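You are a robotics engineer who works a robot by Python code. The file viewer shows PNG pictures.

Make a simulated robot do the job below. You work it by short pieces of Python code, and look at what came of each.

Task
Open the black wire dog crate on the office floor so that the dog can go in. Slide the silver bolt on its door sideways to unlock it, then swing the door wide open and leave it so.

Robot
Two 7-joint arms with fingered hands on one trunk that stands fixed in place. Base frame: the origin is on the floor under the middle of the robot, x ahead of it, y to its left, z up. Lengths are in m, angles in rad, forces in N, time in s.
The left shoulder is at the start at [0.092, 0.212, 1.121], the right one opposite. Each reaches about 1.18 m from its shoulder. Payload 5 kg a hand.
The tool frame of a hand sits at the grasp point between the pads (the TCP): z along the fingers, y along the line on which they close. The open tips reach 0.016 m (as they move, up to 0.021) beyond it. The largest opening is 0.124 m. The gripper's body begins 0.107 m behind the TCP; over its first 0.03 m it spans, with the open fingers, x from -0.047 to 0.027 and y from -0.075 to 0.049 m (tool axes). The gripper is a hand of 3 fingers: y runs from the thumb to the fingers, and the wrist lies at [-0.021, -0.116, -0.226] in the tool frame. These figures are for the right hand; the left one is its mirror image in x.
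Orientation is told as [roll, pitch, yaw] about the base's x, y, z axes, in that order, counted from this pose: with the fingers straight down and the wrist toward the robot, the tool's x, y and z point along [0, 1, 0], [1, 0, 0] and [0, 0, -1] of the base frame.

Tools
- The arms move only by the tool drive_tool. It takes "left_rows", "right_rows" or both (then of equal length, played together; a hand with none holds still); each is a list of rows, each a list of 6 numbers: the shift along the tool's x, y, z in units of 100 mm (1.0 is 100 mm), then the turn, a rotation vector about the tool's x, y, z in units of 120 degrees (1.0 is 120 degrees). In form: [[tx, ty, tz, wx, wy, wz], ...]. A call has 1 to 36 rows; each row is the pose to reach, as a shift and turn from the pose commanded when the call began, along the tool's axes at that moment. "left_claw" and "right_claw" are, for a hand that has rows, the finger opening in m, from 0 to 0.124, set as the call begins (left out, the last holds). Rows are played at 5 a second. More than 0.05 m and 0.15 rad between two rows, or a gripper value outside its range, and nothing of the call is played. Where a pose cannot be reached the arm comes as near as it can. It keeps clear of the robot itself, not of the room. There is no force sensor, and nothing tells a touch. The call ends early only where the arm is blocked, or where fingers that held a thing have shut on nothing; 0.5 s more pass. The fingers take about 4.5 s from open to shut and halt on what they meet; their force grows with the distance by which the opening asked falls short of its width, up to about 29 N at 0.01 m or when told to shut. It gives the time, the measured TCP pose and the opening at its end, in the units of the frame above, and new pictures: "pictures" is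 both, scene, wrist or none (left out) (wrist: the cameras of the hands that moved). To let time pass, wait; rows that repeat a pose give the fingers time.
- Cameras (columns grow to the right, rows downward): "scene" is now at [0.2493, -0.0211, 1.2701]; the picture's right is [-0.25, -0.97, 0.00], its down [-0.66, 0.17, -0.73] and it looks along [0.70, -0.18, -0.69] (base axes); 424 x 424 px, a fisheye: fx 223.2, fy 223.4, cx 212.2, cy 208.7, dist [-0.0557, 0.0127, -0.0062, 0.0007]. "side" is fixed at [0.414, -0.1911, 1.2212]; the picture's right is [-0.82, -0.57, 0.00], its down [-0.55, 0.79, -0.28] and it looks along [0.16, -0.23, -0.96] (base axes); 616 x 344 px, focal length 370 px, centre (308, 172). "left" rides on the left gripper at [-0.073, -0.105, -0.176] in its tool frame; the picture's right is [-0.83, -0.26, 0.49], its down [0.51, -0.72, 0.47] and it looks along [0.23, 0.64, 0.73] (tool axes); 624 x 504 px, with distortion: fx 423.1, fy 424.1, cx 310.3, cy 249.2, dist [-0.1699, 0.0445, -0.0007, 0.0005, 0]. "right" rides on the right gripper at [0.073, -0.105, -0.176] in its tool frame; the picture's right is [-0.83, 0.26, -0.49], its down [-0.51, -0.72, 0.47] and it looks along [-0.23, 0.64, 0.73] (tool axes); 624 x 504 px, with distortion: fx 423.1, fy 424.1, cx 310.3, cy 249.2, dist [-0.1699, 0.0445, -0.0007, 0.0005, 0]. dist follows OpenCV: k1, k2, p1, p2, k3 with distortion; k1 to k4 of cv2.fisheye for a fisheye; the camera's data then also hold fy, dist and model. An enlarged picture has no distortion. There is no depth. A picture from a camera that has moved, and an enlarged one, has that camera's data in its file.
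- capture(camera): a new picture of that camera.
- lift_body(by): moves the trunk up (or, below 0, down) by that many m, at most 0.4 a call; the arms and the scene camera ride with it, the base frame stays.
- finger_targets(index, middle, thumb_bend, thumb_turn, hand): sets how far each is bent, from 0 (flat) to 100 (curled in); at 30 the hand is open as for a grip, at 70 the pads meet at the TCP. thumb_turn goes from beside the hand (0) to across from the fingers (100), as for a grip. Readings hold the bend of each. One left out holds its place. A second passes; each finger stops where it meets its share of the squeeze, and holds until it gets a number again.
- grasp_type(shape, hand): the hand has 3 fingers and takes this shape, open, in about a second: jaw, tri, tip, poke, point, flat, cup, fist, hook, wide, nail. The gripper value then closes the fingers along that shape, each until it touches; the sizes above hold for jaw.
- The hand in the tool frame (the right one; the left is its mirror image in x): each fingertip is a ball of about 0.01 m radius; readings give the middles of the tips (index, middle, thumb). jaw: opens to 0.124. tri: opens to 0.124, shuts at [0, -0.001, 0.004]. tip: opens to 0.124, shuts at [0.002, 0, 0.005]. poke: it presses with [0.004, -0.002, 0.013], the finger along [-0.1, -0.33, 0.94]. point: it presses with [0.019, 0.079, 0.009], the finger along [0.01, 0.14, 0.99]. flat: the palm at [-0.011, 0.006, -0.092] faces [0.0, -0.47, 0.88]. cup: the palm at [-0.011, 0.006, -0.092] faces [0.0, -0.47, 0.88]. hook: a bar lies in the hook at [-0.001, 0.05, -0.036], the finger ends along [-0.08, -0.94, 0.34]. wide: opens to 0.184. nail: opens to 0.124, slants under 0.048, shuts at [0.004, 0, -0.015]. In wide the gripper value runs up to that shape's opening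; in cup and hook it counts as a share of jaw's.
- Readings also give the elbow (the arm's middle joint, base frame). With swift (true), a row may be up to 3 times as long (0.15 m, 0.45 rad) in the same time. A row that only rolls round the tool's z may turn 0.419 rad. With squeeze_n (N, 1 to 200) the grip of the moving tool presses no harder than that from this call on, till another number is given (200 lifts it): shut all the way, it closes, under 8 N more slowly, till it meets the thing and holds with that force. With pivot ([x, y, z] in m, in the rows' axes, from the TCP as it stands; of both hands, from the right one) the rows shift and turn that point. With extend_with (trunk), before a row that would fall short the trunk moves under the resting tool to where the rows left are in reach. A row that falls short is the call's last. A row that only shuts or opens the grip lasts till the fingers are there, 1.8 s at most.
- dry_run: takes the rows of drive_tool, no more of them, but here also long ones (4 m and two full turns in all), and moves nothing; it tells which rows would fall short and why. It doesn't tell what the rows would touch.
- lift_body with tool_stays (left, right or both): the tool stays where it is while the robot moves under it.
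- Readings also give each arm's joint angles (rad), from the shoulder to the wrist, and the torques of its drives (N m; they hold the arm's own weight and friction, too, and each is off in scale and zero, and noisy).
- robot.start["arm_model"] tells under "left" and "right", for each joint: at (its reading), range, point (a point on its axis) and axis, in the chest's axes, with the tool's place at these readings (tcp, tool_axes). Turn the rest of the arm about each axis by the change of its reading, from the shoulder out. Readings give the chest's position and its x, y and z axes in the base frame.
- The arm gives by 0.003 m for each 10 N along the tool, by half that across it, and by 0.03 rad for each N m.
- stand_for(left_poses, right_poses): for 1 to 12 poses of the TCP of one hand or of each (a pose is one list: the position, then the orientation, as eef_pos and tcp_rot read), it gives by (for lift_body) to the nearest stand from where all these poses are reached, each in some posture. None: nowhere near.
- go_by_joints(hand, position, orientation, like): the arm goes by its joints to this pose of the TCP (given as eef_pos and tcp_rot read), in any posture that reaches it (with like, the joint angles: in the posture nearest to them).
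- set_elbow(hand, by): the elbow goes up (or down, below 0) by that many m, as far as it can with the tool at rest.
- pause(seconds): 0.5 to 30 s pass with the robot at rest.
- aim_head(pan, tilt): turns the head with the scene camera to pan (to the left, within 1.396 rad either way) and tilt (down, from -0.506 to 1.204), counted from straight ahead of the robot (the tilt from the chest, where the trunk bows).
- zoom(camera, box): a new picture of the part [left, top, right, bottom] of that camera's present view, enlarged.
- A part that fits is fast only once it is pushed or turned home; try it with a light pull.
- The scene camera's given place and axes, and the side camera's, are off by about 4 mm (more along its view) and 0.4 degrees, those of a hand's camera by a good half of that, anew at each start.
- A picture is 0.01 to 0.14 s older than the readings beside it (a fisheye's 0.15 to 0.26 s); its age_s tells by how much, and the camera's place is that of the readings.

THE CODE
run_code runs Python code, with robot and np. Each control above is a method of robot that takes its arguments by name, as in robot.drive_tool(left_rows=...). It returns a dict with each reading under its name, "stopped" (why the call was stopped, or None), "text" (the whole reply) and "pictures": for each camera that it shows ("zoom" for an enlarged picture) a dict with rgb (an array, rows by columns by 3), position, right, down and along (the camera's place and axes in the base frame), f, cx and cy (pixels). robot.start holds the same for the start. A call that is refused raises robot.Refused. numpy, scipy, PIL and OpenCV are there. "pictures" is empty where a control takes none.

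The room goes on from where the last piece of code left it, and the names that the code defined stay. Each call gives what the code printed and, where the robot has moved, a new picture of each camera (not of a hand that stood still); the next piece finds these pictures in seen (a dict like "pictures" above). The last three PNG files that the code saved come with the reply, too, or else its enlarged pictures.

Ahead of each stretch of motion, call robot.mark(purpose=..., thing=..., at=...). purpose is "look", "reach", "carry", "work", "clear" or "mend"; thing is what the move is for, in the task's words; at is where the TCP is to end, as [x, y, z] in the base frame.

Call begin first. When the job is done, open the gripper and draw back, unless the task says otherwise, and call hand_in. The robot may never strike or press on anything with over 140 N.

Request:
begin()

```text
The code runs in /workdir/runs/start0.
clock: 0.0
left_eef_pos: [0.5064, -0.0404, 0.4825]
left_tcp_rot: [0.001, 0.001, 0.0]
left_opening: 0.1235
left_shape: jaw
left_bend: [30.0, 30.0, 30.0, 97.0]
left_fingertips: [[-0.0091, 0.0709, 0.0039], [0.0162, 0.0714, 0.0053], [0.0002, -0.0724, 0.0021]]
left_joint angles: [0.377, 0.033, -0.564, 1.995, -0.426, -1.232, 0.559]
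left_joint torques: [7.01, -7.13, -2.3, 15.47, -0.21, 1.01, 0.16]
left_elbow: [0.0158, 0.209, 0.6465]
right_eef_pos: [0.293, -0.4155, 0.4807]
right_tcp_rot: [0.001, 0.001, 0.002]
right_opening: 0.1237
right_shape: jaw
right_bend: [30.0, 30.0, 30.0, 97.0]
right_fingertips: [[0.0088, 0.0708, 0.0036], [-0.016, 0.072, 0.0051], [0.0006, -0.0712, 0.0023]]
right_joint angles: [-0.405, 0.536, 0.288, 2.206, 0.438, -0.609, 0.188]
right_joint torques: [-11.41, 10.94, 9.84, 12.3, 0.18, 1.15, 0.22]
right_elbow: [-0.2304, -0.4663, 0.8762]
trunk travel left (down, up): [-0.311, 0.252]
chest position: [0.0749, -0.0001, 1.1329]
chest axes: [[0.8248, 0.0, -0.5654], [0.0, 1.0, 0.0], [0.5654, 0.0, 0.8248]]
head pan, tilt: [-0.255, 0.754]
at 0 s; pictures: scene, right, left, side
```

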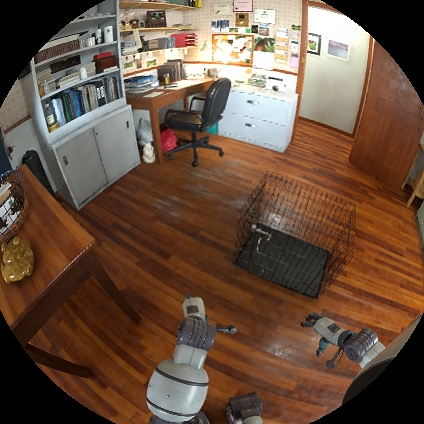

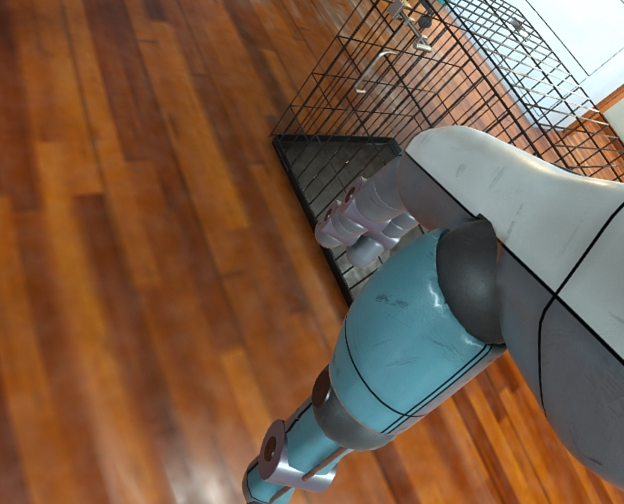

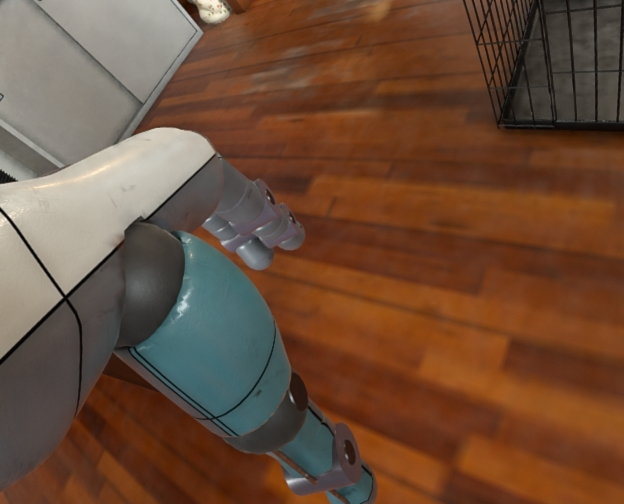

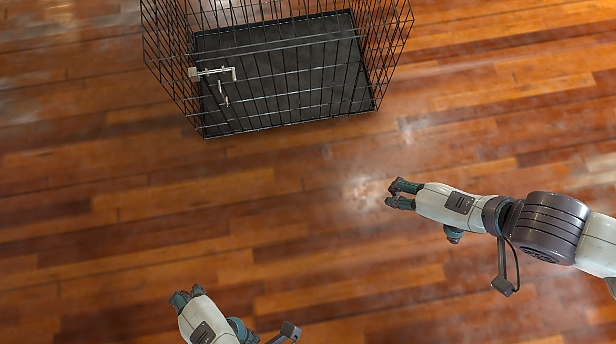

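```python
from PIL import Image
import json
def P(d):
    return {k:(v if k!='rgb' else v.shape) for k,v in d.items()}
for k,v in robot.start['pictures'].items(): print(k,P(v))
print(robot.start.keys())
z1=robot.zoom(camera='side',box=[170,40,270,120]); 
z2=robot.zoom(camera='right',box=[330,0,470,110]);
z3=robot.zoom(camera='scene',box=[220,160,370,310]);
for z in (z1,z2,z3): print(P(z['pictures']['zoom']))
```

```text
scene {'position': array([ 0.2493, -0.0211,  1.2701]), 'right': array([-0.2523, -0.9677,  0.    ]), 'down': array([-0.6629,  0.1728, -0.7284]), 'along': array([ 0.7049, -0.1838, -0.6851]), 'f': 223.2, 'cx': 212.2, 'cy': 208.7, 'fy': 223.4, 'dist': array([-0.0557,  0.0127, -0.0062,  0.0007]), 'model': 'fisheye', 'age_s': 0.206, 'rgb': (424, 424, 3)}
right {'position': array([ 0.1885, -0.3437,  0.6584]), 'right': array([ 0.2618, -0.8301,  0.4923]), 'down': array([-0.7198, -0.5077, -0.4733]), 'along': array([ 0.6428, -0.2305, -0.7305]), 'f': 423.1, 'cx': 310.3, 'cy': 249.2, 'fy': 424.1, 'dist': array([-0.1699,  0.0445, -0.0007,  0.0005,  0.    ]), 'model': 'radial', 'age_s': 0.124, 'rgb': (504, 624, 3)}
left {'position': array([ 0.4018, -0.1132,  0.6594]), 'right': array([-0.2608, -0.8306, -0.4919]), 'down': array([-0.7218,  0.5062, -0.472 ]), 'along': array([ 0.6411,  0.2319, -0.7316]), 'f': 423.1, 'cx': 310.3, 'cy': 249.2, 'fy': 424.1, 'dist': array([-0.1699,  0.0445, -0.0007,  0.0005,  0.    ]), 'model': 'radial', 'age_s': 0.137, 'rgb': (504, 624, 3)}
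side {'position': array([ 0.414 , -0.1911,  1.2212]), 'right': array([-0.82  , -0.5723,  0.    ]), 'down': array([-0.5503,  0.7884, -0.275 ]), 'along': array([ 0.1574, -0.2255, -0.9614]), 'f': 370.0, 'cx': 308.0, 'cy': 172.0, 'age_s': 0.117, 'rgb': (344, 616, 3)}
dict_keys(['stopped', 'text', 'clock', 'left_eef_pos', 'left_tcp_rot', 'left_opening', 'left_shape', 'left_bend', 'left_fingertips', 'left_joint angles', 'left_joint torques', 'left_elbow', 'right_eef_pos', 'right_tcp_rot', 'right_opening', 'right_shape', 'right_bend', 'right_fingertips', 'right_joint angles', 'right_joint torques', 'right_elbow', 'trunk travel left (down, up)', 'chest position', 'chest axes', 'head pan, tilt', 'pictures', 'arm_model'])
{'position': array([ 0.414 , -0.1911,  1.2212]), 'right': array([-0.82  , -0.5723,  0.    ]), 'down': array([-0.5503,  0.7884, -0.275 ]), 'along': array([ 0.1574, -0.2255, -0.9614]), 'f': 1591.1, 'cx': 686.4, 'cy': 567.6, 'age_s': 0.117, 'rgb': (344, 616, 3)}
{'position': array([ 0.1885, -0.3437,  0.6584]), 'right': array([ 0.2618, -0.8301,  0.4923]), 'down': array([-0.7198, -0.5077, -0.4733]), 'along': array([ 0.6428, -0.2305, -0.7305]), 'f': 1646.8, 'cx': -65.3, 'cy': 1053.4, 'age_s': 0.124, 'rgb': (503, 624, 3)}
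{'position': array([ 0.2493, -0.0211,  1.2701]), 'right': array([-0.2523, -0.9677,  0.    ]), 'down': array([-0.6629,  0.1728, -0.7284]), 'along': array([ 0.7049, -0.1838, -0.6851]), 'f': 438.3, 'cx': -15.7, 'cy': 132.4, 'age_s': 0.206, 'rgb': (424, 424, 3)}
at 0 s; pictures: 002_zoom.png, 003_zoom.png, 004_zoom.png
```

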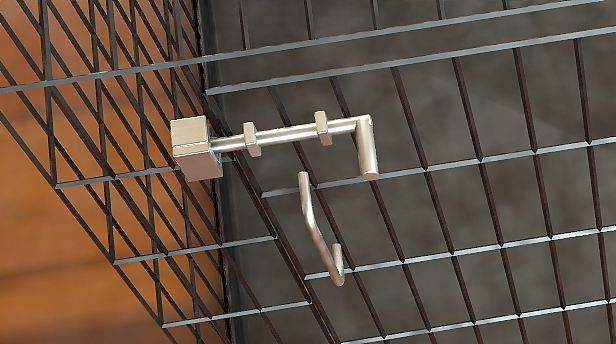

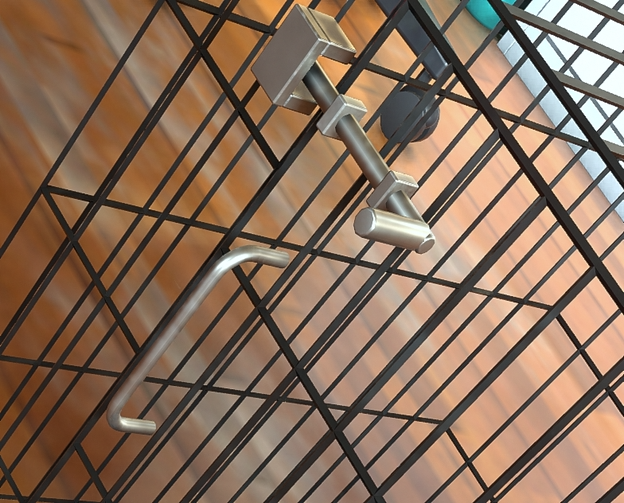

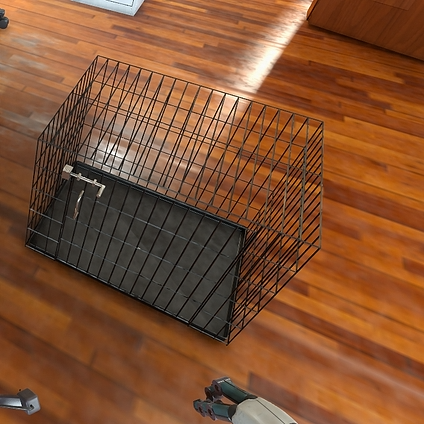

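```python
import cv2
np.set_printoptions(precision=4,suppress=True)
def ray(c,u,v):
    fy=c.get('fy',c['f'])
    K=np.array([[c['f'],0,c['cx']],[0,fy,c['cy']],[0,0,1.]])
    p=np.array([[[u,v]]],float)
    if c.get('model')=='fisheye': x,y=cv2.fisheye.undistortPoints(p,K,np.array(c['dist']))[0,0]
    elif c.get('model')=='radial': x,y=cv2.undistortPoints(p,K,np.array(c['dist']))[0,0]
    else: x,y=(u-c['cx'])/c['f'],(v-c['cy'])/fy
    d=np.array(c['along'])+x*np.array(c['right'])+y*np.array(c['down'])
    return np.array(c['position']),d/np.linalg.norm(d)
def tri(*obs):
    A=np.zeros((3,3));b=np.zeros(3);rs=[ray(*o) for o in obs]
    for o,d in rs:
        M=np.eye(3)-np.outer(d,d);A+=M;b+=M@o
    p=np.linalg.solve(A,b)
    return p,[round(float(np.linalg.norm(np.cross(p-o,d))),4) for o,d in rs]
def onz(c,u,v,z):
    o,d=ray(c,u,v);return o+d*(z-o[2])/d[2]
def proj(c,p):
    p=np.atleast_2d(p)-np.array(c['position'])
    q=np.stack([p@np.array(c['right']),p@np.array(c['down']),p@np.array(c['along'])],1)
    fy=c.get('fy',c['f'])
    K=np.array([[c['f'],0,c['cx']],[0,fy,c['cy']],[0,0,1.]])
    if c.get('model')=='fisheye': r=cv2.fisheye.projectPoints(q[None],np.zeros(3),np.zeros(3),K,np.array(c['dist']))[0]
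    elif c.get('model')=='radial': r=cv2.projectPoints(q,np.zeros(3),np.zeros(3),K,np.array(c['dist']))[0]
    else: r=cv2.projectPoints(q,np.zeros(3),np.zeros(3),K,None)[0]
    return r.reshape(-1,2)
S1=z1['pictures']['zoom'];R1=z2['pictures']['zoom'];C1=z3['pictures']['zoom']
for n,a,b in [('knob tip',(370,176),(364,222)),('elbow',(363,122),(424,239)),('h top att',(303,175),(288,259)),('h bot att',(337,246),(154,428)),('h top corner',(309,222),(228,255)),('h bot corner',(339,282),(113,422)),('guide1',(252,140),(341,115)),('guide2',(323,129),(392,192))]:
    print(n,*tri((S1,*a),(R1,*b)))
z4=robot.zoom(camera='side',box=[290,0,440,125]); 
z5=robot.zoom(camera='side',box=[130,0,430,160]);
z6=robot.zoom(camera='scene',box=[240,212,286,258]);
S2=z4['pictures']['zoom'];S3=z5['pictures']['zoom'];C2=z6['pictures']['zoom']
```

```text
knob tip [ 0.8077 -0.4543  0.4493] [0.0008, 0.0008]
elbow [ 0.8313 -0.4789  0.4494] [0.0002, 0.0002]
h top att [ 0.8636 -0.4495  0.4025] [0.0001, 0.0001]
h bot att [ 0.863  -0.4497  0.3145] [0.0008, 0.0008]
h top corner [ 0.8445 -0.4283  0.3976] [0.0011, 0.0011]
h bot corner [ 0.8469 -0.4315  0.3139] [0.0004, 0.0004]
guide1 [ 0.8733 -0.4341  0.4507] [0.001, 0.001]
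guide2 [ 0.8462 -0.4621  0.4501] [0.0007, 0.0007]
at 0 s; pictures: 005_zoom.png, 006_zoom.png, 007_zoom.png
```

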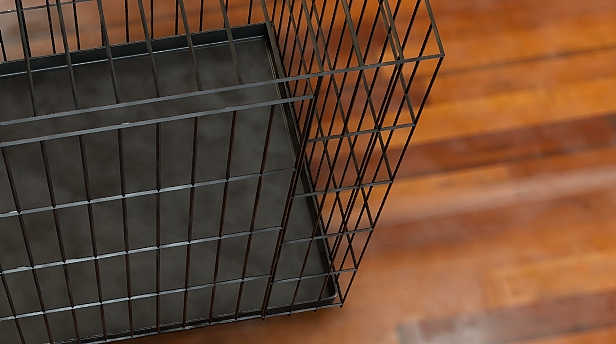

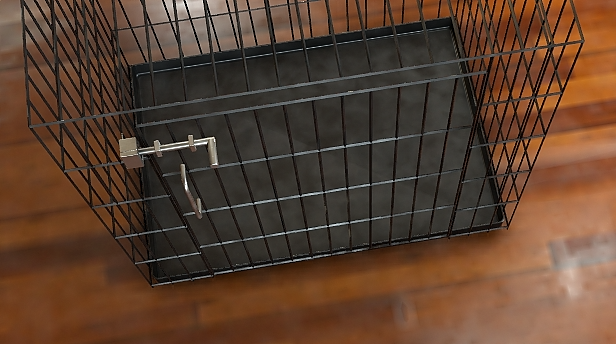

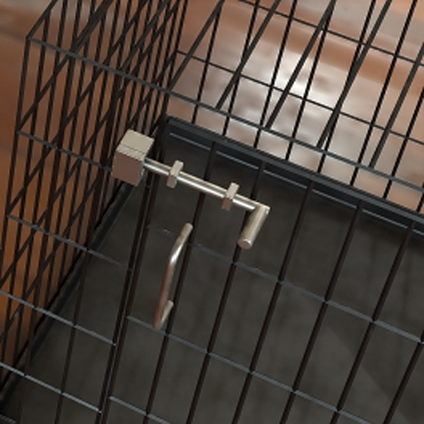

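```python
z7=robot.zoom(camera='scene',box=[300,225,380,305]);C3=z7['pictures']['zoom']
print('top front left',*tri((S3,29,126),(C2,28,38)))
print('top front right',*tri((S3,583,41),(C1,321,248)))
print('bottom front left', onz(S3,152,286,0.0), *tri((S3,152,286),(C1,25,246)))
print('bottom front right', onz(S3,507,228,0.0), *tri((S3,507,228),(C1,228,344)))
print('knob tip',*tri((S1,370,176),(R1,364,222),(C2,245,245)))
print('elbow',*tri((S1,363,122),(R1,424,239),(C2,261,209)))
def up(c,name,k=2):
    Image.fromarray(c['rgb']).resize((c['rgb'].shape[1]*k,c['rgb'].shape[0]*k),Image.LANCZOS).save(name)
up(C3,'a.png');up(C1,'b.png');up(S2,'c.png')
```

```text
top front left [ 0.9942 -0.3627  0.4834] [0.0053, 0.0053]
top front right [ 0.5393 -0.7854  0.5118] [0.0019, 0.0019]
bottom front left [ 0.9828 -0.3663  0.    ] [ 1.0033 -0.3665 -0.0323] [0.0068, 0.0068]
bottom front right [ 0.5411 -0.807   0.    ] [ 0.5405 -0.79    0.027 ] [0.0038, 0.0038]
knob tip [ 0.8117 -0.4529  0.4469] [0.0041, 0.0016, 0.0053]
elbow [ 0.8364 -0.4774  0.4466] [0.0044, 0.0026, 0.0063]
at 0 s; pictures: a.png, b.png, c.png
```

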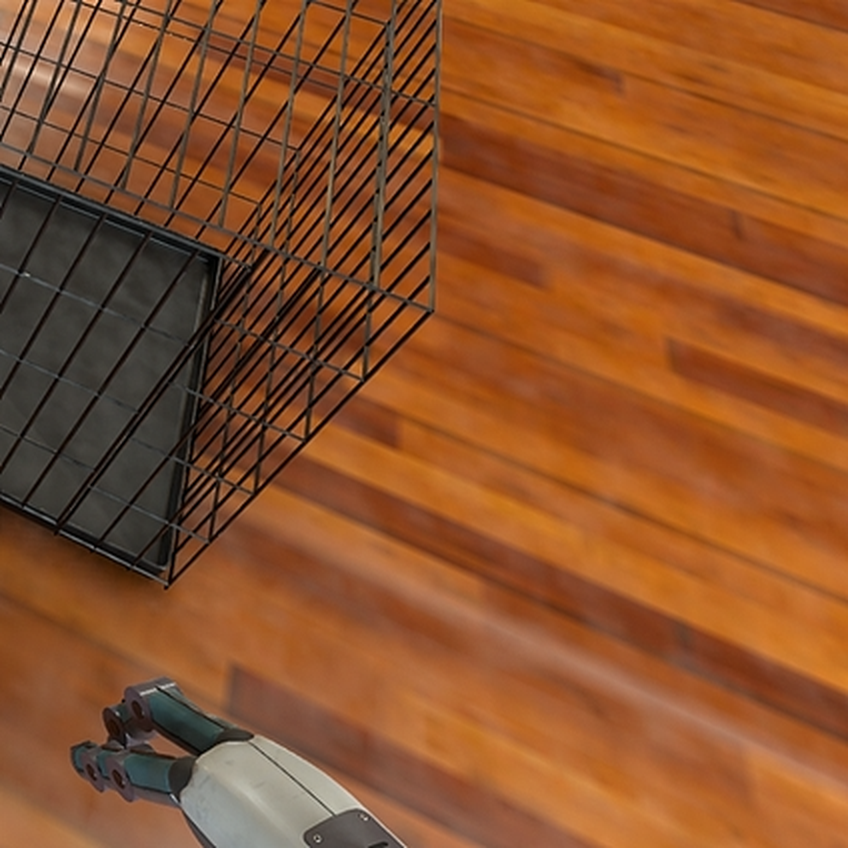

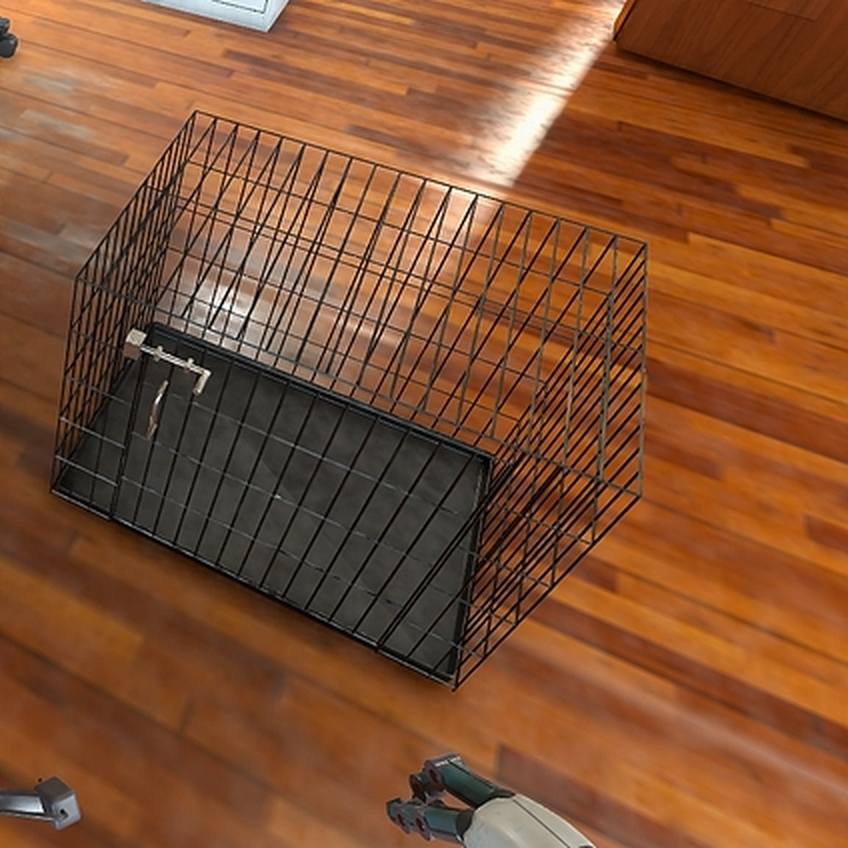

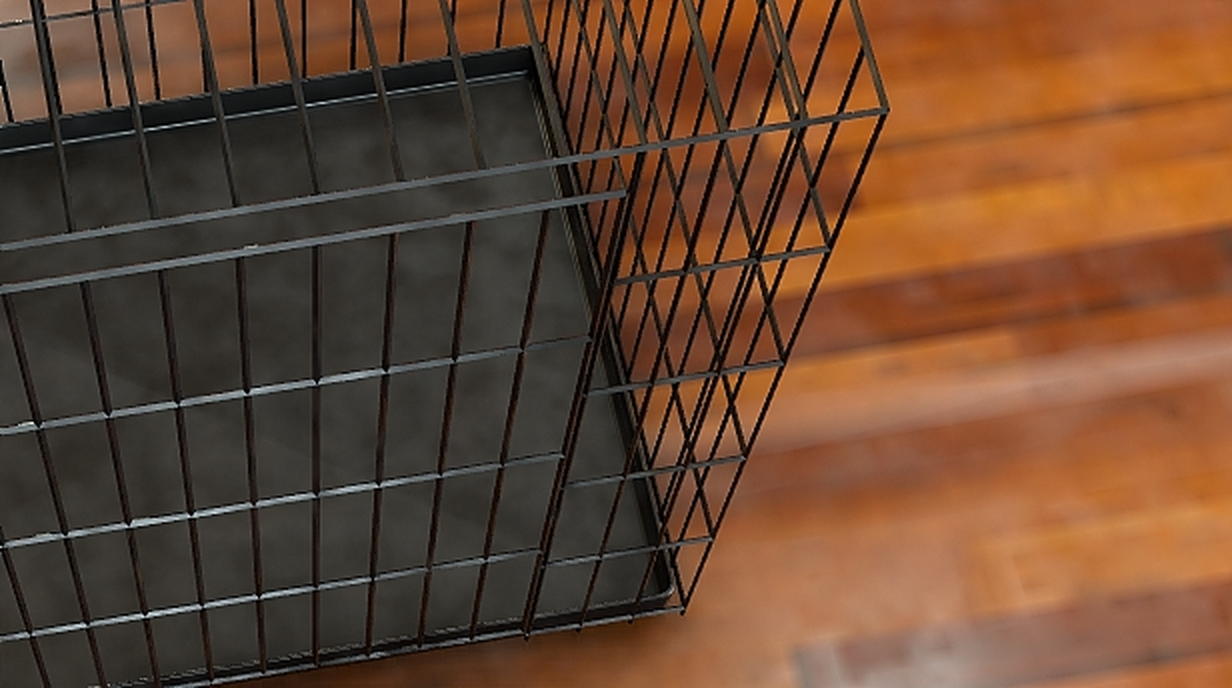

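```python
ST=robot.start['pictures']
zl=robot.zoom(camera='left',box=[460,20,624,150])['pictures']['zoom']
zr=robot.zoom(camera='right',box=[250,70,410,200])['pictures']['zoom']
zr2=robot.zoom(camera='right',box=[370,0,450,64])['pictures']['zoom']
print(tri((ST['right'],272,138),(ST['left'],499,128),(S3,152,286)))
def onplane(c,u,v,p0,n):
    o,d=ray(c,u,v);return o+d*((p0-o)@n)/(d@n)
A=onz(S3,152,286,0.003);B=onz(S2,341,306,0.003)
e=(B-A)/np.linalg.norm(B-A);n=np.array([e[1],-e[0],0]);print(A,B,e,n)
def loc(p): return np.array([(p-A)@e,(p-A)@n,p[2]])
for nm,c,u,v in [('tl',S3,29,126),('tr',S2,443,55),('door tr',S2,312,97),('door tl',S1,206,92),('door br',S2,263,316),('door tl',S3,137,125)]:
    p=onplane(c,u,v,A,n);print(nm,p,loc(p))
for nm,p in [('knob',[ 0.8077,-0.4543,0.4493]),('elbow',[0.8313,-0.4789,0.4494]),('hatt',[0.8636,-0.4495,0.4025]),('hc',[0.8445,-0.4283,0.3976]),('g1',[0.8733,-0.4341,0.4507]),('g2',[0.8462,-0.4621,0.4501])]:
    print(nm,loc(np.array(p)))
print(robot.start['arm_model'])
```

```text
(array([ 0.9748, -0.3598,  0.0226]), [0.0047, 0.0066, 0.004])
[ 0.9814 -0.3658  0.003 ] [ 0.5402 -0.805   0.003 ] [-0.7088 -0.7055  0.    ] [-0.7055  0.7088  0.    ]
tl [ 0.9835 -0.3638  0.4904] [-0.0029 -0.      0.4904]
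tr [ 0.5414 -0.8038  0.4926] [0.6208 0.     0.4926]
door tr [ 0.6182 -0.7274  0.4619] [0.5125 0.     0.4619]
door tl [ 0.9065 -0.4405  0.4609] [0.1058 0.     0.4609]
door br [ 0.6145 -0.7311  0.0115] [0.5177 0.     0.0115]
door tl [ 0.9054 -0.4416  0.4627] [0.1073 0.     0.4627]
knob [0.1855 0.0599 0.4493]
elbow [0.1862 0.0258 0.4494]
hatt [0.1425 0.0238 0.4025]
hc [0.1411 0.0523 0.3976]
g1 [0.1248 0.0279 0.4507]
g2 [0.1638 0.0272 0.4501]
{'left': {'at': [0.37769, 0.03334, -0.56304, 1.99578, -0.42586, -1.2315, 0.55851], 'range': [[-1.15192, 2.96706], [-0.40143, 2.56563], [-2.56563, 2.56563], [0.03491, 2.51327], [-2.86234, 2.86234], [-2.00713, 2.00713], [-3.00197, 3.00197]], 'point': [[0.02, 0.1279, 0.0], [0.02, 0.2117, 0.0], [0.0729, 0.2165, -0.1333], [0.2248, 0.2085, -0.4338], [0.3291, 0.1311, -0.3677], [0.5003, -0.019, -0.172], [0.5525, -0.019, -0.1895]], 'axis': [[0.0, -1.0, 0.0], [0.9295, 0.0, 0.3687], [-0.3685, -0.0334, 0.929], [-0.4858, -0.8451, -0.2231], [-0.5702, 0.4998, -0.652], [-0.1687, -0.8479, -0.5025], [-0.9479, -0.0001, 0.3185]], 'slides': [False, False, False, False, False, False, False], 'tcp': [0.7234, -0.0403, -0.2925], 'tool_axes': [[-0.0001, 1.0, 0.0002], [0.8248, 0.0, 0.5654], [0.5654, 0.0002, -0.8248]]}, 'right': {'at': [-0.40544, 0.53651, 0.28798, 2.20627, 0.43878, -0.60877, 0.18797], 'range': [[-1.15192, 2.96706], [-0.40143, 2.56563], [-2.56563, 2.56563], [0.03491, 2.51327], [-2.86234, 2.86234], [-2.00713, 2.00713], [-3.00197, 3.00197]], 'point': [[0.02, -0.128, 0.0], [0.02, -0.2117, 0.0], [-0.0286, -0.2851, -0.1134], [-0.1085, -0.465, -0.3867], [0.0369, -0.4699, -0.3763], [0.3241, -0.4378, -0.2947], [0.3762, -0.4378, -0.3122]], 'axis': [[0.0, -1.0, 0.0], [-0.9189, 0.0, 0.3944], [-0.339, -0.5111, -0.7898], [-0.0677, -0.8241, 0.5623], [0.9564, 0.1069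, 0.2718], [0.0594, -0.9824, 0.1773], [0.9481, -0.0001, -0.3179]], 'slides': [False, False, False, False, False, False, False], 'tcp': [0.5472, -0.4165, -0.4151], 'tool_axes': [[0.0, 1.0, -0.0002], [0.8245, 0.0001, 0.5659], [0.5659, -0.0002, -0.8245]]}}
at 0 s; pictures: 009_zoom.png, 010_zoom.png, 011_zoom.png
```

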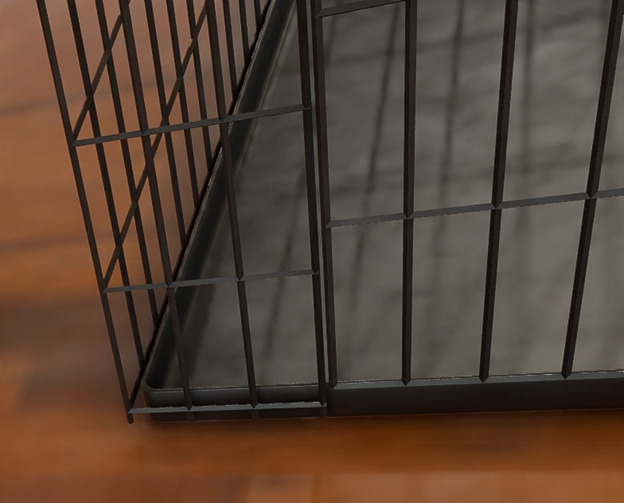

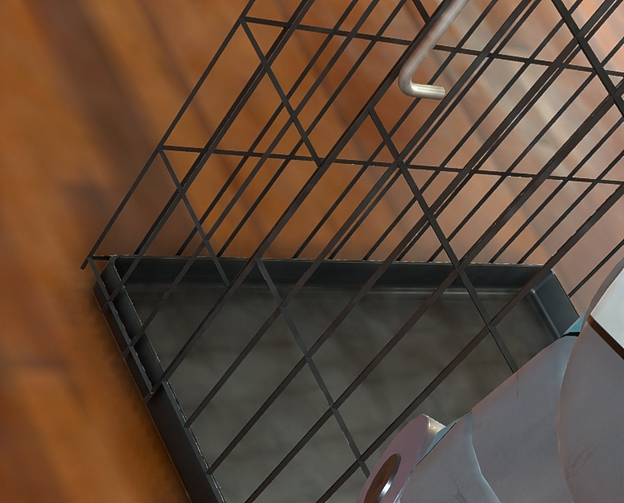

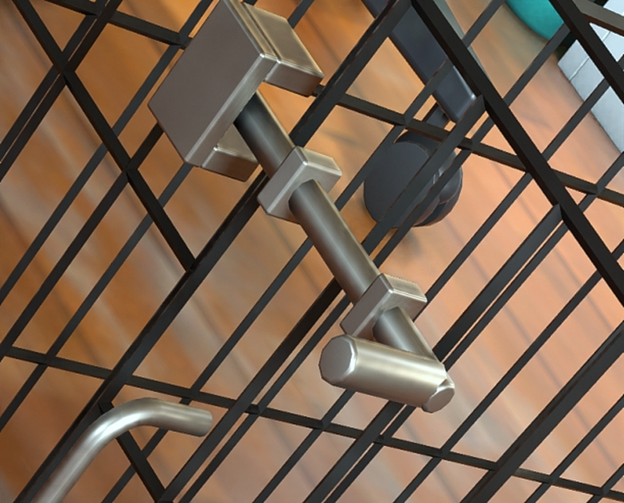

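```python
def Z(cam,box): return robot.zoom(camera=cam,box=box)['pictures']['zoom']
S4=Z('side',[178,55,248,94]);S5=Z('side',[135,50,255,145]);
R4=Z('right',[290,0,450,129])
up(S4,'a.png');up(S5,'b.png');up(R4,'c.png')
```

```text
at 0 s; pictures: a.png, b.png, c.png
```

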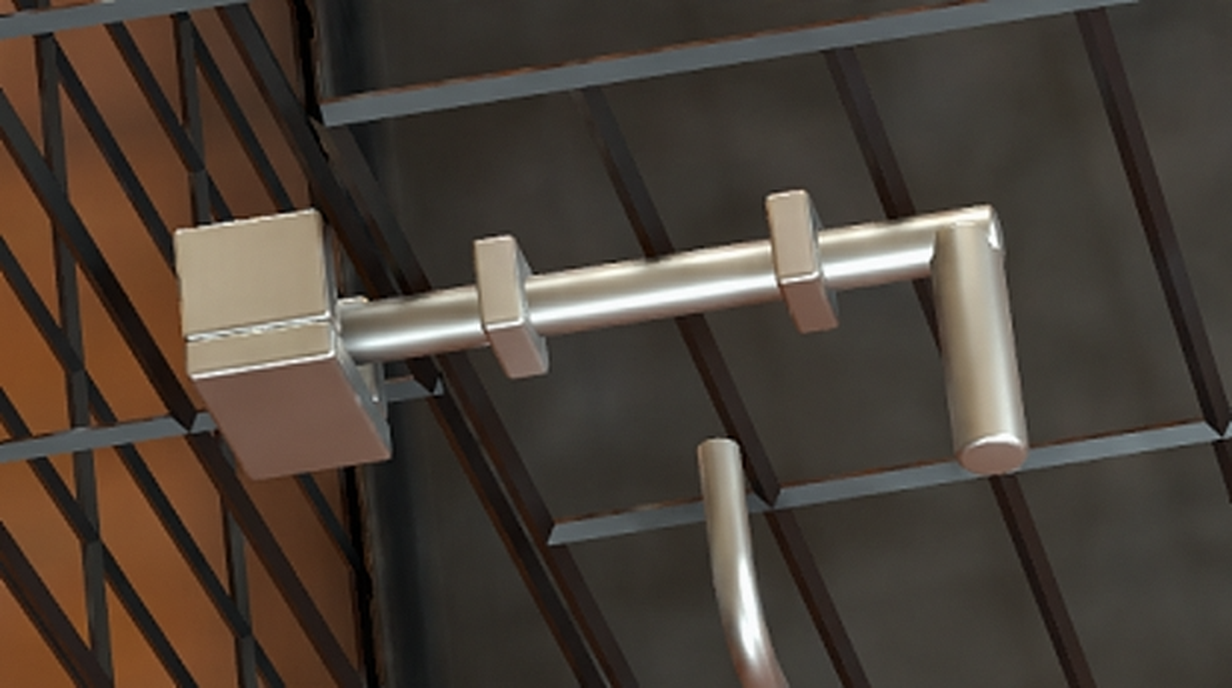

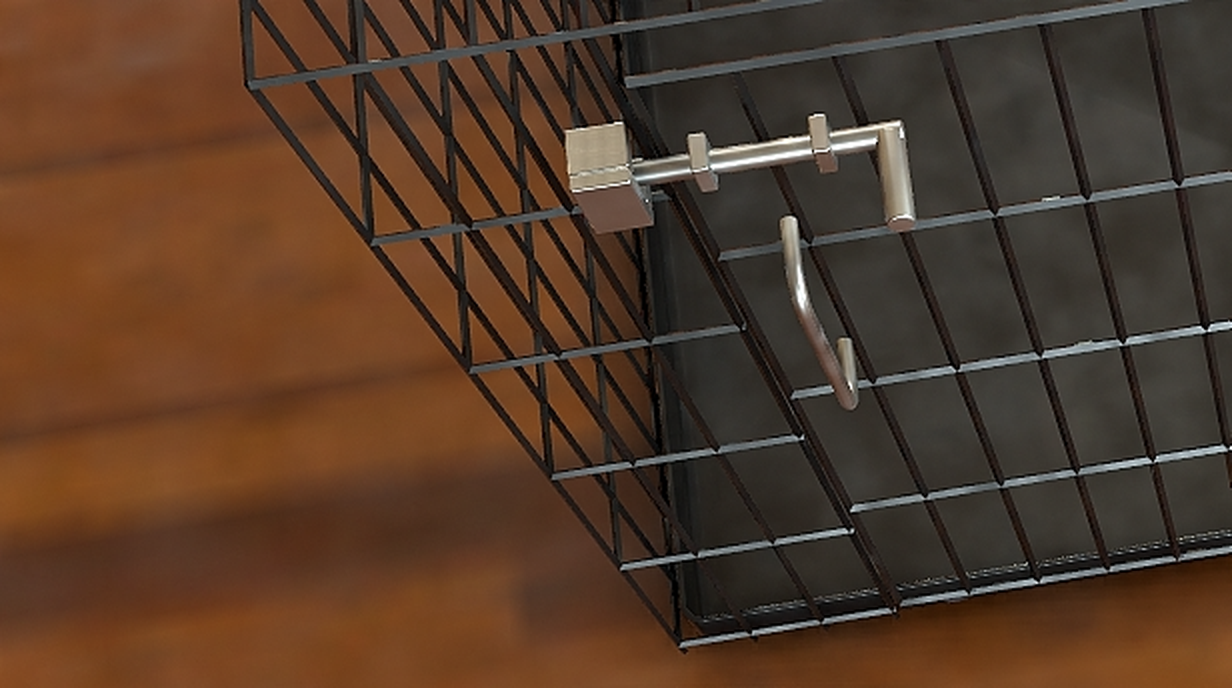

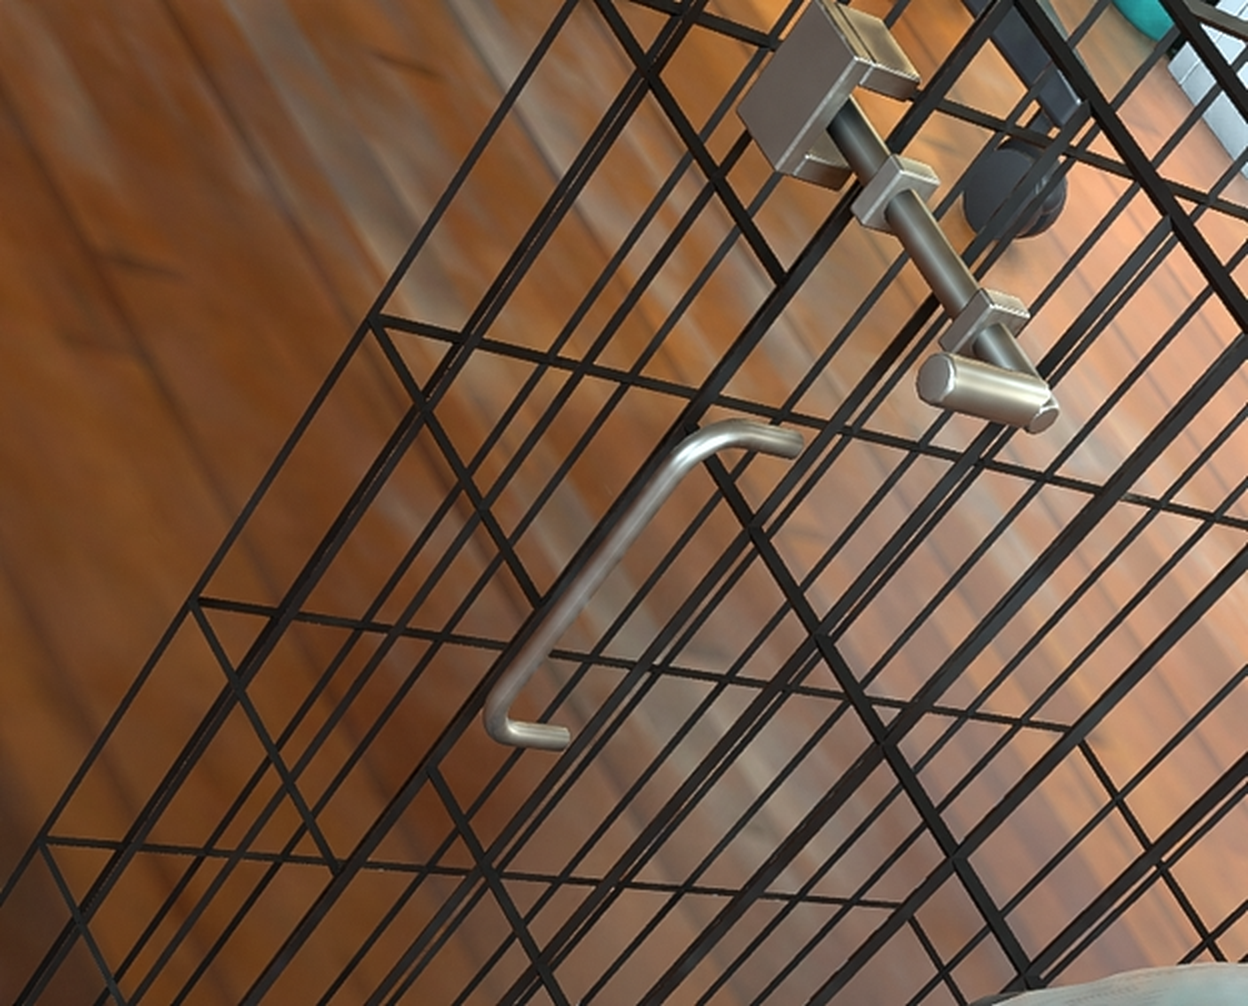

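```python
from scipy.optimize import least_squares
from scipy.spatial.transform import Rotation as Rot
obs=[]
def add(cam,c,k,**pts):
    for nm,(u,v) in pts.items():
        obs.append((cam,c,nm,np.array([(u+.5)/k-.5,(v+.5)/k-.5])))
add('side',S5,2,L5=(250,85),L4=(373,241),L3=(470,371),L2=(553,477),L1=(622,567),L0=(682,645),Lf=(685,652),D4=(627,82),D3=(720,257),D2=(793,396),D1=(853,509),F4=(669,194),F3=(743,327),F2=(802,438),F1=(852,531),F0=(895,609))
add('side',S2,2,R5=(886,110),R4=(830,249),R3=(783,364),R2=(745,459),R1=(712,540),R0=(684,609),H4=(624,194),H3=(590,338),H2=(563,455),H1=(540,551))
add('side',S4,2,K=(993,455))
add('right',R4,2,L3=(373,320),L2=(196,602),L1=(43,840),D3=(692,430),D2=(432,768),F4=(787,280),F3=(540,607),F2=(337,872))
add('right',zr,1,L2=(241,19),L1=(161,148),L0=(90,258),Lf=(83,267),D2=(372,110),D1=(258,260),F2=(321,164),F1=(225,285),F0=(150,396))
add('right',zr2,1,K=(338,361))
add('left',zl,1,L2=(73,145),L1=(104,291),L0=(130,411),Lf=(131,422),D2=(319,13),D1=(327,224),F2=(308,107),F1=(317,271),F0=(324,405))
add('scene',C2,1,L5=(28,38),L4=(18,133),L3=(8,216),K=(245,245))
add('scene',C1,2,L5=(77,277),Lf=(51,492))
add('scene',C3,2,R5=(434,311),R4=(364,380),R3=(305,440),R2=(254,493),R1=(210,541),R0=(170,584),H4=(249,268))
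cams=['side','right','left','scene']
def adj(c,d):
    R=Rot.from_rotvec(d[3:]).as_matrix();c=dict(c)
    c['position']=np.array(c['position'])+d[:3]
    for k in('right','down','along'):c[k]=R@np.array(c[k])
    return c
def model(x):
    ax,ay,yaw,W,ef,ed,eh,nd,z0,z5,d1,d4,ke,kn,kz=x[:15]
    e=np.array([np.cos(yaw),np.sin(yaw),0]);n=np.array([e[1],-e[0],0]);A=np.array([ax,ay,0])
    f=lambda a,b,c:A+a*e+b*n+np.array([0,0,c])
    M={'Lf':f(0,0,0),'K':f(ke,kn,kz)}
    for i in range(6):
        z=z0+(z5-z0)*i/5
        M['L%d'%i]=f(0,0,z);M['R%d'%i]=f(W,0,z);M['F%d'%i]=f(ef,0,z)
    for i in range(1,5):
        z=d1+(d4-d1)*(i-1)/3
        M['D%d'%i]=f(ed,nd,z);M['H%d'%i]=f(eh,nd,z)
    return M,A,e,n
def res(x):
    M=model(x)[0];r=[]
    for cam,c,nm,uv in obs:
        d=x[15+6*cams.index(cam):][:6]
        r+=list((proj(adj(c,d),M[nm])[0]-uv)/c['f']/0.0012)
    for i,cam in enumerate(cams):
        d=x[15+6*i:][:6];s=1 if cam in('side','scene') else .7
        r+=list(d[:3]/(.004*s))+list(d[3:]/(.006*s))
    return np.array(r)
x0=np.r_[.98,-.365,np.radians(-135),.62,.103,.108,.513,0,.01,.49,.13,.46,.185,.06,.449,np.zeros(24)]
sol=least_squares(res,x0,x_scale=.01);x=sol.x
print(x[:15],np.degrees(x[2]));print(x[15:].reshape(4,6));print(np.sqrt(np.mean(sol.fun**2)),np.abs(sol.fun).max())
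print(np.sqrt(np.diag(np.linalg.inv(sol.jac.T@sol.jac)))[:15])
M,A,e,n=model(x);print(M['K'],M['H4'],e,n)
dS,dR,dL,dC=x[15:].reshape(4,6)
for nm,a,b in [('knob tip',(370,176),(364,222)),('elbow',(363,122),(424,239)),('h top att',(303,175),(288,259)),('h bot att',(337,246),(154,428)),('h top corner',(309,222),(228,255)),('h bot corner',(339,282),(113,422)),('guide1',(252,140),(341,115)),('guide2',(323,129),(392,192))]:
    p,r=tri((adj(S1,dS),*a),(adj(R1,dR),*b));print(nm,p,loc(p),r)
for nm,a,b in [('keeper top front right',(333,355),(270,60)),('keeper bot front right',(390,458),(187,163)),('keeper bot front left',(250,478),(148,104)),('keeper top back right',(318,210),(324,77))]:
    p,r=tri((adj(S4,dS),a[0]/2,a[1]/2),(adj(zr2,dR),*b));print(nm,p,loc(p),r)
```

```text
[ 0.9864 -0.3582 -2.3557  0.6235  0.1037  0.1112  0.5131  0.0051  0.0092
  0.4967  0.141   0.4746  0.1864  0.0465  0.4346] -134.972911701687
[[-0.0002  0.0002  0.0068  0.0051 -0.0029  0.0033]
 [-0.0025 -0.0004 -0.0043 -0.0039  0.0071  0.0016]
 [ 0.0009  0.0008 -0.0033  0.0003  0.0022 -0.0003]
 [ 0.0035 -0.0012  0.0009  0.0001  0.003  -0.0032]]
0.6064941609850232 2.2891792266410023
[0.003  0.0026 0.0035 0.0017 0.0005 0.0006 0.0015 0.0008 0.001  0.0012
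 0.0012 0.0014 0.001  0.0013 0.0014]
[ 0.8217 -0.4572  0.4346] [ 0.6201 -0.7176  0.4746] [-0.7068 -0.7074  0.    ] [-0.7074  0.7068  0.    ]
knob tip [ 0.8216 -0.4569  0.4347] [0.1862 0.0469 0.4347] [0.0, 0.0]
elbow [ 0.8459 -0.482   0.4347] [0.1868 0.0118 0.4347] [0.0007, 0.0007]
h top att [ 0.8798 -0.4519  0.3857] [0.1416 0.0091 0.3857] [0.0009, 0.0009]
h bot att [ 0.88   -0.4524  0.2941] [0.1417 0.0087 0.2941] [0.0006, 0.0006]
h top corner [ 0.8601 -0.4302  0.3806] [0.1402 0.0384 0.3806] [0.0001, 0.0001]
h bot corner [ 0.8634 -0.4337  0.2936] [0.1403 0.0337 0.2936] [0.001, 0.001]
guide1 [ 0.8895 -0.4361  0.4355] [0.1236 0.0135 0.4355] [0.0002, 0.0002]
guide2 [ 0.8613 -0.4648  0.4352] [0.1638 0.0131 0.4352] [0.0001, 0.0001]
keeper top front right [ 0.8973 -0.4144  0.448 ] [0.1026 0.0233 0.448 ] [0.0009, 0.0009]
keeper bot front right [ 0.8973 -0.4136  0.4209] [0.1021 0.0239 0.4209] [0.0002, 0.0002]
keeper bot front left [ 0.9112 -0.3997  0.4208] [0.0825 0.0238 0.4208] [0.0001, 0.0001]
keeper top back right [ 0.9129 -0.4292  0.4482] [0.1021 0.0018 0.4482] [0.0001, 0.0001]
at 0 s; pictures: none, as the robot has not moved
```

```python
AM=robot.start['arm_model']['right']
CP=np.array(robot.start['chest position']);CA=np.array(robot.start['chest axes']).T
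q0=np.array(AM['at']);PT=np.array(AM['point']);AX=np.array(AM['axis']);AX/=np.linalg.norm(AX,axis=1)[:,None];RG=np.array(AM['range'])
def fk(q):
    R=np.eye(3);t=np.zeros(3);pts=[]
    for i in range(7):
        pts.append(CP+CA@(R@PT[i]+t))
        Ri=Rot.from_rotvec(AX[i]*(q[i]-q0[i])).as_matrix();ti=PT[i]-Ri@PT[i]
        t=R@ti+t;R=R@Ri
    return CP+CA@(R@np.array(AM['tcp'])+t),CA@R@np.array(AM['tool_axes']).T,np.array(pts)
R0=np.array([[0,1,0],[1,0,0],[0,0,-1.]]).T
def rpy2R(r):return Rot.from_euler('xyz',r).as_matrix()@R0
def R2rpy(R):return Rot.from_matrix(R@R0.T).as_euler('xyz')
def ik(p,R,qs):
    def f(q):
        a,b,_=fk(q);return np.r_[(a-p)*10,Rot.from_matrix(b@R.T).as_rotvec()*3,(q-qs)*.03]
    s=least_squares(f,np.clip(qs,RG[:,0]+.051,RG[:,1]-.051),bounds=(RG[:,0]+.05,RG[:,1]-.05));return s.x,np.linalg.norm(s.fun[:6])
UP=np.array([0,0,1.])
def W(a,b,c):return A+a*e+b*n+c*UP
def grasp_R(tilt,roll):
    z=-n*np.cos(tilt)-UP*np.sin(tilt);y=e;xx=np.cross(y,z)
    return np.c_[xx,y,z]@Rot.from_rotvec([0,0,roll]).as_matrix()
HG=W(.515,.004,0)
def swing(p,R,a):
    Q=Rot.from_rotvec([0,0,a]).as_matrix();return HG+Q@(p-HG),Q@R
p0=np.array(robot.start['right_eef_pos']);Rs=rpy2R(robot.start['right_tcp_rot'])
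print(fk(q0)[0],p0)
for tilt,roll in [(15,0),(25,0),(35,0),(20,30),(20,45),(30,180),(45,180),(30,-45),(40,-90)]:
    Rg=grasp_R(np.radians(tilt),np.radians(roll));pg=W(.186,.038,.4346)
    rv=Rot.from_matrix(Rg@Rs.T).as_rotvec();q=q0.copy();mx=0
    pp=pg-Rg[:,2]*.08
    for s in np.linspace(0,1,9)[1:]:
        q,er=ik(p0+(pp-p0)*s,Rot.from_rotvec(rv*s).as_matrix()@Rs,q);mx=max(mx,er)
    print(tilt,roll,'turn',round(np.degrees(np.linalg.norm(rv))),'y',Rg[:,1],'mx',round(mx,3))
    q,er=ik(pg,Rg,q);print('   grasp',q.round(2),round(er,3))
    for a in (0,30,60,90,115):
        q,er=ik(*swing(pg+e*.03,Rg,np.radians(a)),q);print('   ',a,q.round(2),round(er,3),fk(q)[2][3].round(2))
```

```text
[ 0.2915 -0.4166  0.4811] [ 0.293  -0.4155  0.4807]
15 0 turn 145 y [-0.7068 -0.7074  0.    ] mx 0.635
   grasp [ 1.01 -0.15  0.39  0.97 -1.57 -1.1   2.95] 0.798
    0 [ 0.98 -0.14  0.41  1.01 -1.57 -1.08  2.95] 0.737 [ 0.3  -0.16  0.69]
    30 [ 0.51 -0.19  0.34  1.48 -1.57 -0.58  2.95] 0.3 [ 0.08 -0.13  0.65]
    60 [ 0.29 -0.26  0.72  1.6  -1.17  0.38  2.49] 0.001 [-0.02 -0.11  0.67]
    90 [ 0.13  0.15  0.74  1.35 -1.05  0.95  2.58] 0.0 [-0.1  -0.31  0.69]
    115 [ 0.32  0.58  0.66  0.69 -1.03  1.55  2.38] 0.001 [ 0.01 -0.49  0.74]
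25 0 turn 142 y [-0.7068 -0.7074  0.    ] mx 0.163
   grasp [ 1.08 -0.15  0.44  0.86 -1.57 -1.13  2.95] 0.401
    0 [ 1.04 -0.14  0.46  0.91 -1.57 -1.11  2.95] 0.33 [ 0.32 -0.16  0.71]
    30 [ 0.5  -0.15  0.27  1.48 -1.42 -0.68  2.81] 0.001 [ 0.08 -0.15  0.65]
    60 [ 0.07  0.12  0.24  1.71 -1.32 -0.18  2.93] 0.0 [-0.12 -0.28  0.69]
    90 [-0.01  0.27  0.56  1.48 -0.99  0.68  2.57] 0.001 [-0.15 -0.36  0.73]
    115 [ 0.16  0.61  0.55  0.92 -0.92  1.31  2.36] 0.001 [-0.05 -0.5   0.76]
35 0 turn 140 y [-0.7068 -0.7074  0.    ] mx 0.001
   grasp [ 1.17 -0.13  0.5   0.72 -1.57 -1.17  2.95] 0.036
    0 [ 1.12 -0.13  0.51  0.8  -1.56 -1.15  2.92] 0.0 [ 0.35 -0.17  0.72]
    30 [ 0.52 -0.15  0.27  1.55 -1.15 -0.78  2.45] 0.001 [ 0.09 -0.15  0.65]
    60 [ 0.05  0.28  0.12  1.79 -0.78 -0.43  2.44] 0.0 [-0.12 -0.35  0.71]
    90 [-0.17  0.51  0.33  1.6  -0.69  0.32  2.4 ] 0.0 [-0.17 -0.46  0.8 ]
    115 [-0.04  0.75  0.33  1.1  -0.65  1.    2.24] 0.001 [-0.09 -0.55  0.83]
20 30 turn 168 y [-0.7331 -0.4918 -0.4698] mx 0.586
   grasp [ 1.2  -0.35  0.96  1.09 -1.52 -0.8   2.95] 0.668
    0 [ 1.19 -0.35  0.99  1.12 -1.53 -0.78  2.95] 0.58 [ 0.36 -0.08  0.75]
    30 [ 0.6  -0.35  0.54  1.56 -1.02 -0.56  2.65] 0.001 [ 0.12 -0.06  0.67]
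    60 [ 0.05  0.25  0.15  1.8  -0.41 -0.41  2.63] 0.001 [-0.12 -0.34  0.71]
    90 [-0.23  0.7   0.16  1.6  -0.34  0.22  2.77] 0.0 [-0.15 -0.53  0.85]
    115 [-0.09  0.93  0.07  1.1  -0.4   0.9   2.71] 0.001 [-0.06 -0.6   0.88]
20 45 turn 180 y [-0.6709 -0.3293 -0.6645] mx 0.0
   grasp [ 1.37  0.45 -1.26  0.85  0.24 -1.4  -2.14] 0.0
    0 [ 1.34  0.51 -1.26  0.94  0.24 -1.42 -2.13] 0.0 [ 0.39 -0.42  0.81]
    30 [ 1.15  0.86 -1.43  1.61 -0.02 -1.35 -2.1 ] 0.0 [ 0.27 -0.55  0.84]
    60 [ 1.    1.18 -1.61  1.84 -0.5  -1.02 -2.03] 0.0 [ 0.17 -0.64  0.92]
    90 [ 0.95  1.39 -1.79  1.66 -1.42 -0.7  -1.49] 0.001 [ 0.13 -0.68  1.01]
    115 [ 1.1   1.36 -2.04  1.19 -2.25 -0.91 -0.87] 0.001 [ 0.14 -0.67  1.  ]
30 180 turn 74 y [ 0.7068  0.7074 -0.    ] mx 0.0
   grasp [ 0.78  0.52 -0.32  1.24 -0.26 -0.22 -0.35] 0.0
    0 [ 0.73  0.55 -0.3   1.28 -0.25 -0.2  -0.34] 0.0 [ 0.18 -0.45  0.72]
    30 [ 0.5   0.88 -0.48  1.51 -0.23  0.17 -0.27] 0.0 [ 0.09 -0.57  0.8 ]
    60 [ 0.33  1.1  -0.53  1.48 -0.29  0.73 -0.39] 0.0 [ 0.06 -0.63  0.89]
    90 [ 0.42  1.18 -0.65  1.17 -0.51  1.35 -0.56] 0.001 [ 0.08 -0.65  0.92]
    115 [ 0.8   1.05 -0.87  0.6  -0.94  1.89 -0.92] 0.002 [ 0.17 -0.61  0.87]
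45 180 turn 63 y [ 0.7068  0.7074 -0.    ] mx 0.0
   grasp [ 0.9   0.69 -0.56  1.25  0.34 -0.33 -0.52] 0.0
    0 [ 0.86  0.73 -0.54  1.28  0.36 -0.31 -0.51] 0.0 [ 0.21 -0.52  0.77]
    30 [ 0.92  1.11 -1.09  1.54  0.33  0.09 -0.37] 0.001 [ 0.18 -0.63  0.9 ]
    60 [ 0.95  1.3  -1.33  1.55 -0.06  0.57 -0.28] 0.0 [ 0.16 -0.66  0.97]
    90 [ 0.97  1.35 -1.42  1.33 -0.38  1.09 -0.44] 0.0 [ 0.15 -0.67  0.99]
    115 [ 1.07  1.26 -1.49  0.95 -0.68  1.52 -0.73] 0.001 [ 0.18 -0.66  0.96]
30 -45 turn 105 y [-0.2496 -0.7501  0.6124] mx 0.004
   grasp [ 1.06 -0.03  0.22  0.61 -1.92 -1.15  2.77] 0.001
    0 [ 0.99 -0.02  0.24  0.73 -1.9  -1.11  2.74] 0.0 [ 0.31 -0.21  0.69]
    30 [ 0.43  0.1   0.06  1.39 -1.86 -0.69  2.75] 0.0 [ 0.04 -0.26  0.65]
    60 [ 0.14  0.78 -0.43  1.66 -1.57 -0.86  2.95] 0.445 [-0.04 -0.54  0.79]
    90 [ 0.27  1.28 -1.03  1.74 -1.57 -1.1   2.95] 1.641 [ 0.05 -0.66  0.96]
    115 [ 1.31  1.26 -2.52  1.45 -1.8  -1.54  2.95] 2.497 [ 0.18 -0.66  0.98]
40 -90 turn 66 y [ 0.4547 -0.4543  0.766 ] mx 0.003
   grasp [ 0.83  0.07  0.1   1.01 -1.84 -0.7   2.02] 0.0
    0 [ 0.78  0.09  0.12  1.07 -1.82 -0.67  2.01] 0.0 [ 0.21 -0.26  0.66]
    30 [ 0.36  0.42 -0.14  1.47 -1.89 -0.48  2.36] 0.0 [ 0.02 -0.4   0.69]
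    60 [ 0.41  1.07 -0.87  1.48 -2.01 -0.94  2.95] 0.003 [ 0.06 -0.62  0.87]
    90 [ 1.38  1.13 -2.52  1.26 -1.93 -1.6   2.95] 0.543 [ 0.23 -0.63  0.94]
    115 [ 1.24  1.09 -2.52  0.82 -2.3  -1.87  2.95] 1.076 [ 0.21 -0.63  0.91]
at 0 s; pictures: none, as the robot has not moved
```

```python
cmd=[p0.copy(),Rs.copy()]
def rows_of(poses,base=None):
    p,R=base or cmd
    return [[float(v) for v in np.r_[R.T@(a-p)/.1,Rot.from_matrix(R.T@b).as_rotvec()/np.radians(120)]] for a,b in poses]
def ease(N): 
    s=np.arange(1,N+1)/N;return s*s*(3-2*s)
def line(pa,Ra,pb,Rb,N):
    rv=Rot.from_matrix(Rb@Ra.T).as_rotvec()
    return [(pa+(pb-pa)*s,Rot.from_rotvec(rv*s).as_matrix()@Ra) for s in ease(N)]
for tilt in (20,25,30):
    Rg=grasp_R(np.radians(tilt),np.pi);pg=W(.186,.038,.4346)
    ps=[(pg+n*.06,Rg),(pg,Rg),(pg+e*.03,Rg)]+[swing(pg+e*.03,Rg,np.radians(a)) for a in range(10,111,10)]
    ps+=[swing(pg+e*.03+n*.03+UP*.01,Rg,np.radians(110)),swing(pg+e*.03+n*.06+UP*.12,Rg,np.radians(110))]
    print(tilt,robot.dry_run(right_rows=rows_of(ps))['text'])
```

```text
20 right hand would fall short: row 15 (row 15: joint 6 at its end (1 is at the shoulder); short by 0.005 m and 0.0 rad; another posture of the arm reaches the last pose; with extend_with the robot looks for a place from which the rows are in reach)
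right fingertips at the last pose, as now bent (base frame): [[0.244, -0.649, 0.545], [0.247, -0.64, 0.568], [0.374, -0.708, 0.554]]
25 every row is in reach
right fingertips at the last pose, as now bent (base frame): [[0.243, -0.65, 0.545], [0.247, -0.639, 0.567], [0.374, -0.709, 0.554]]
30 every row is in reach
right fingertips at the last pose, as now bent (base frame): [[0.243, -0.651, 0.545], [0.248, -0.638, 0.566], [0.374, -0.709, 0.554]]
at 0 s; pictures: scene, side
```

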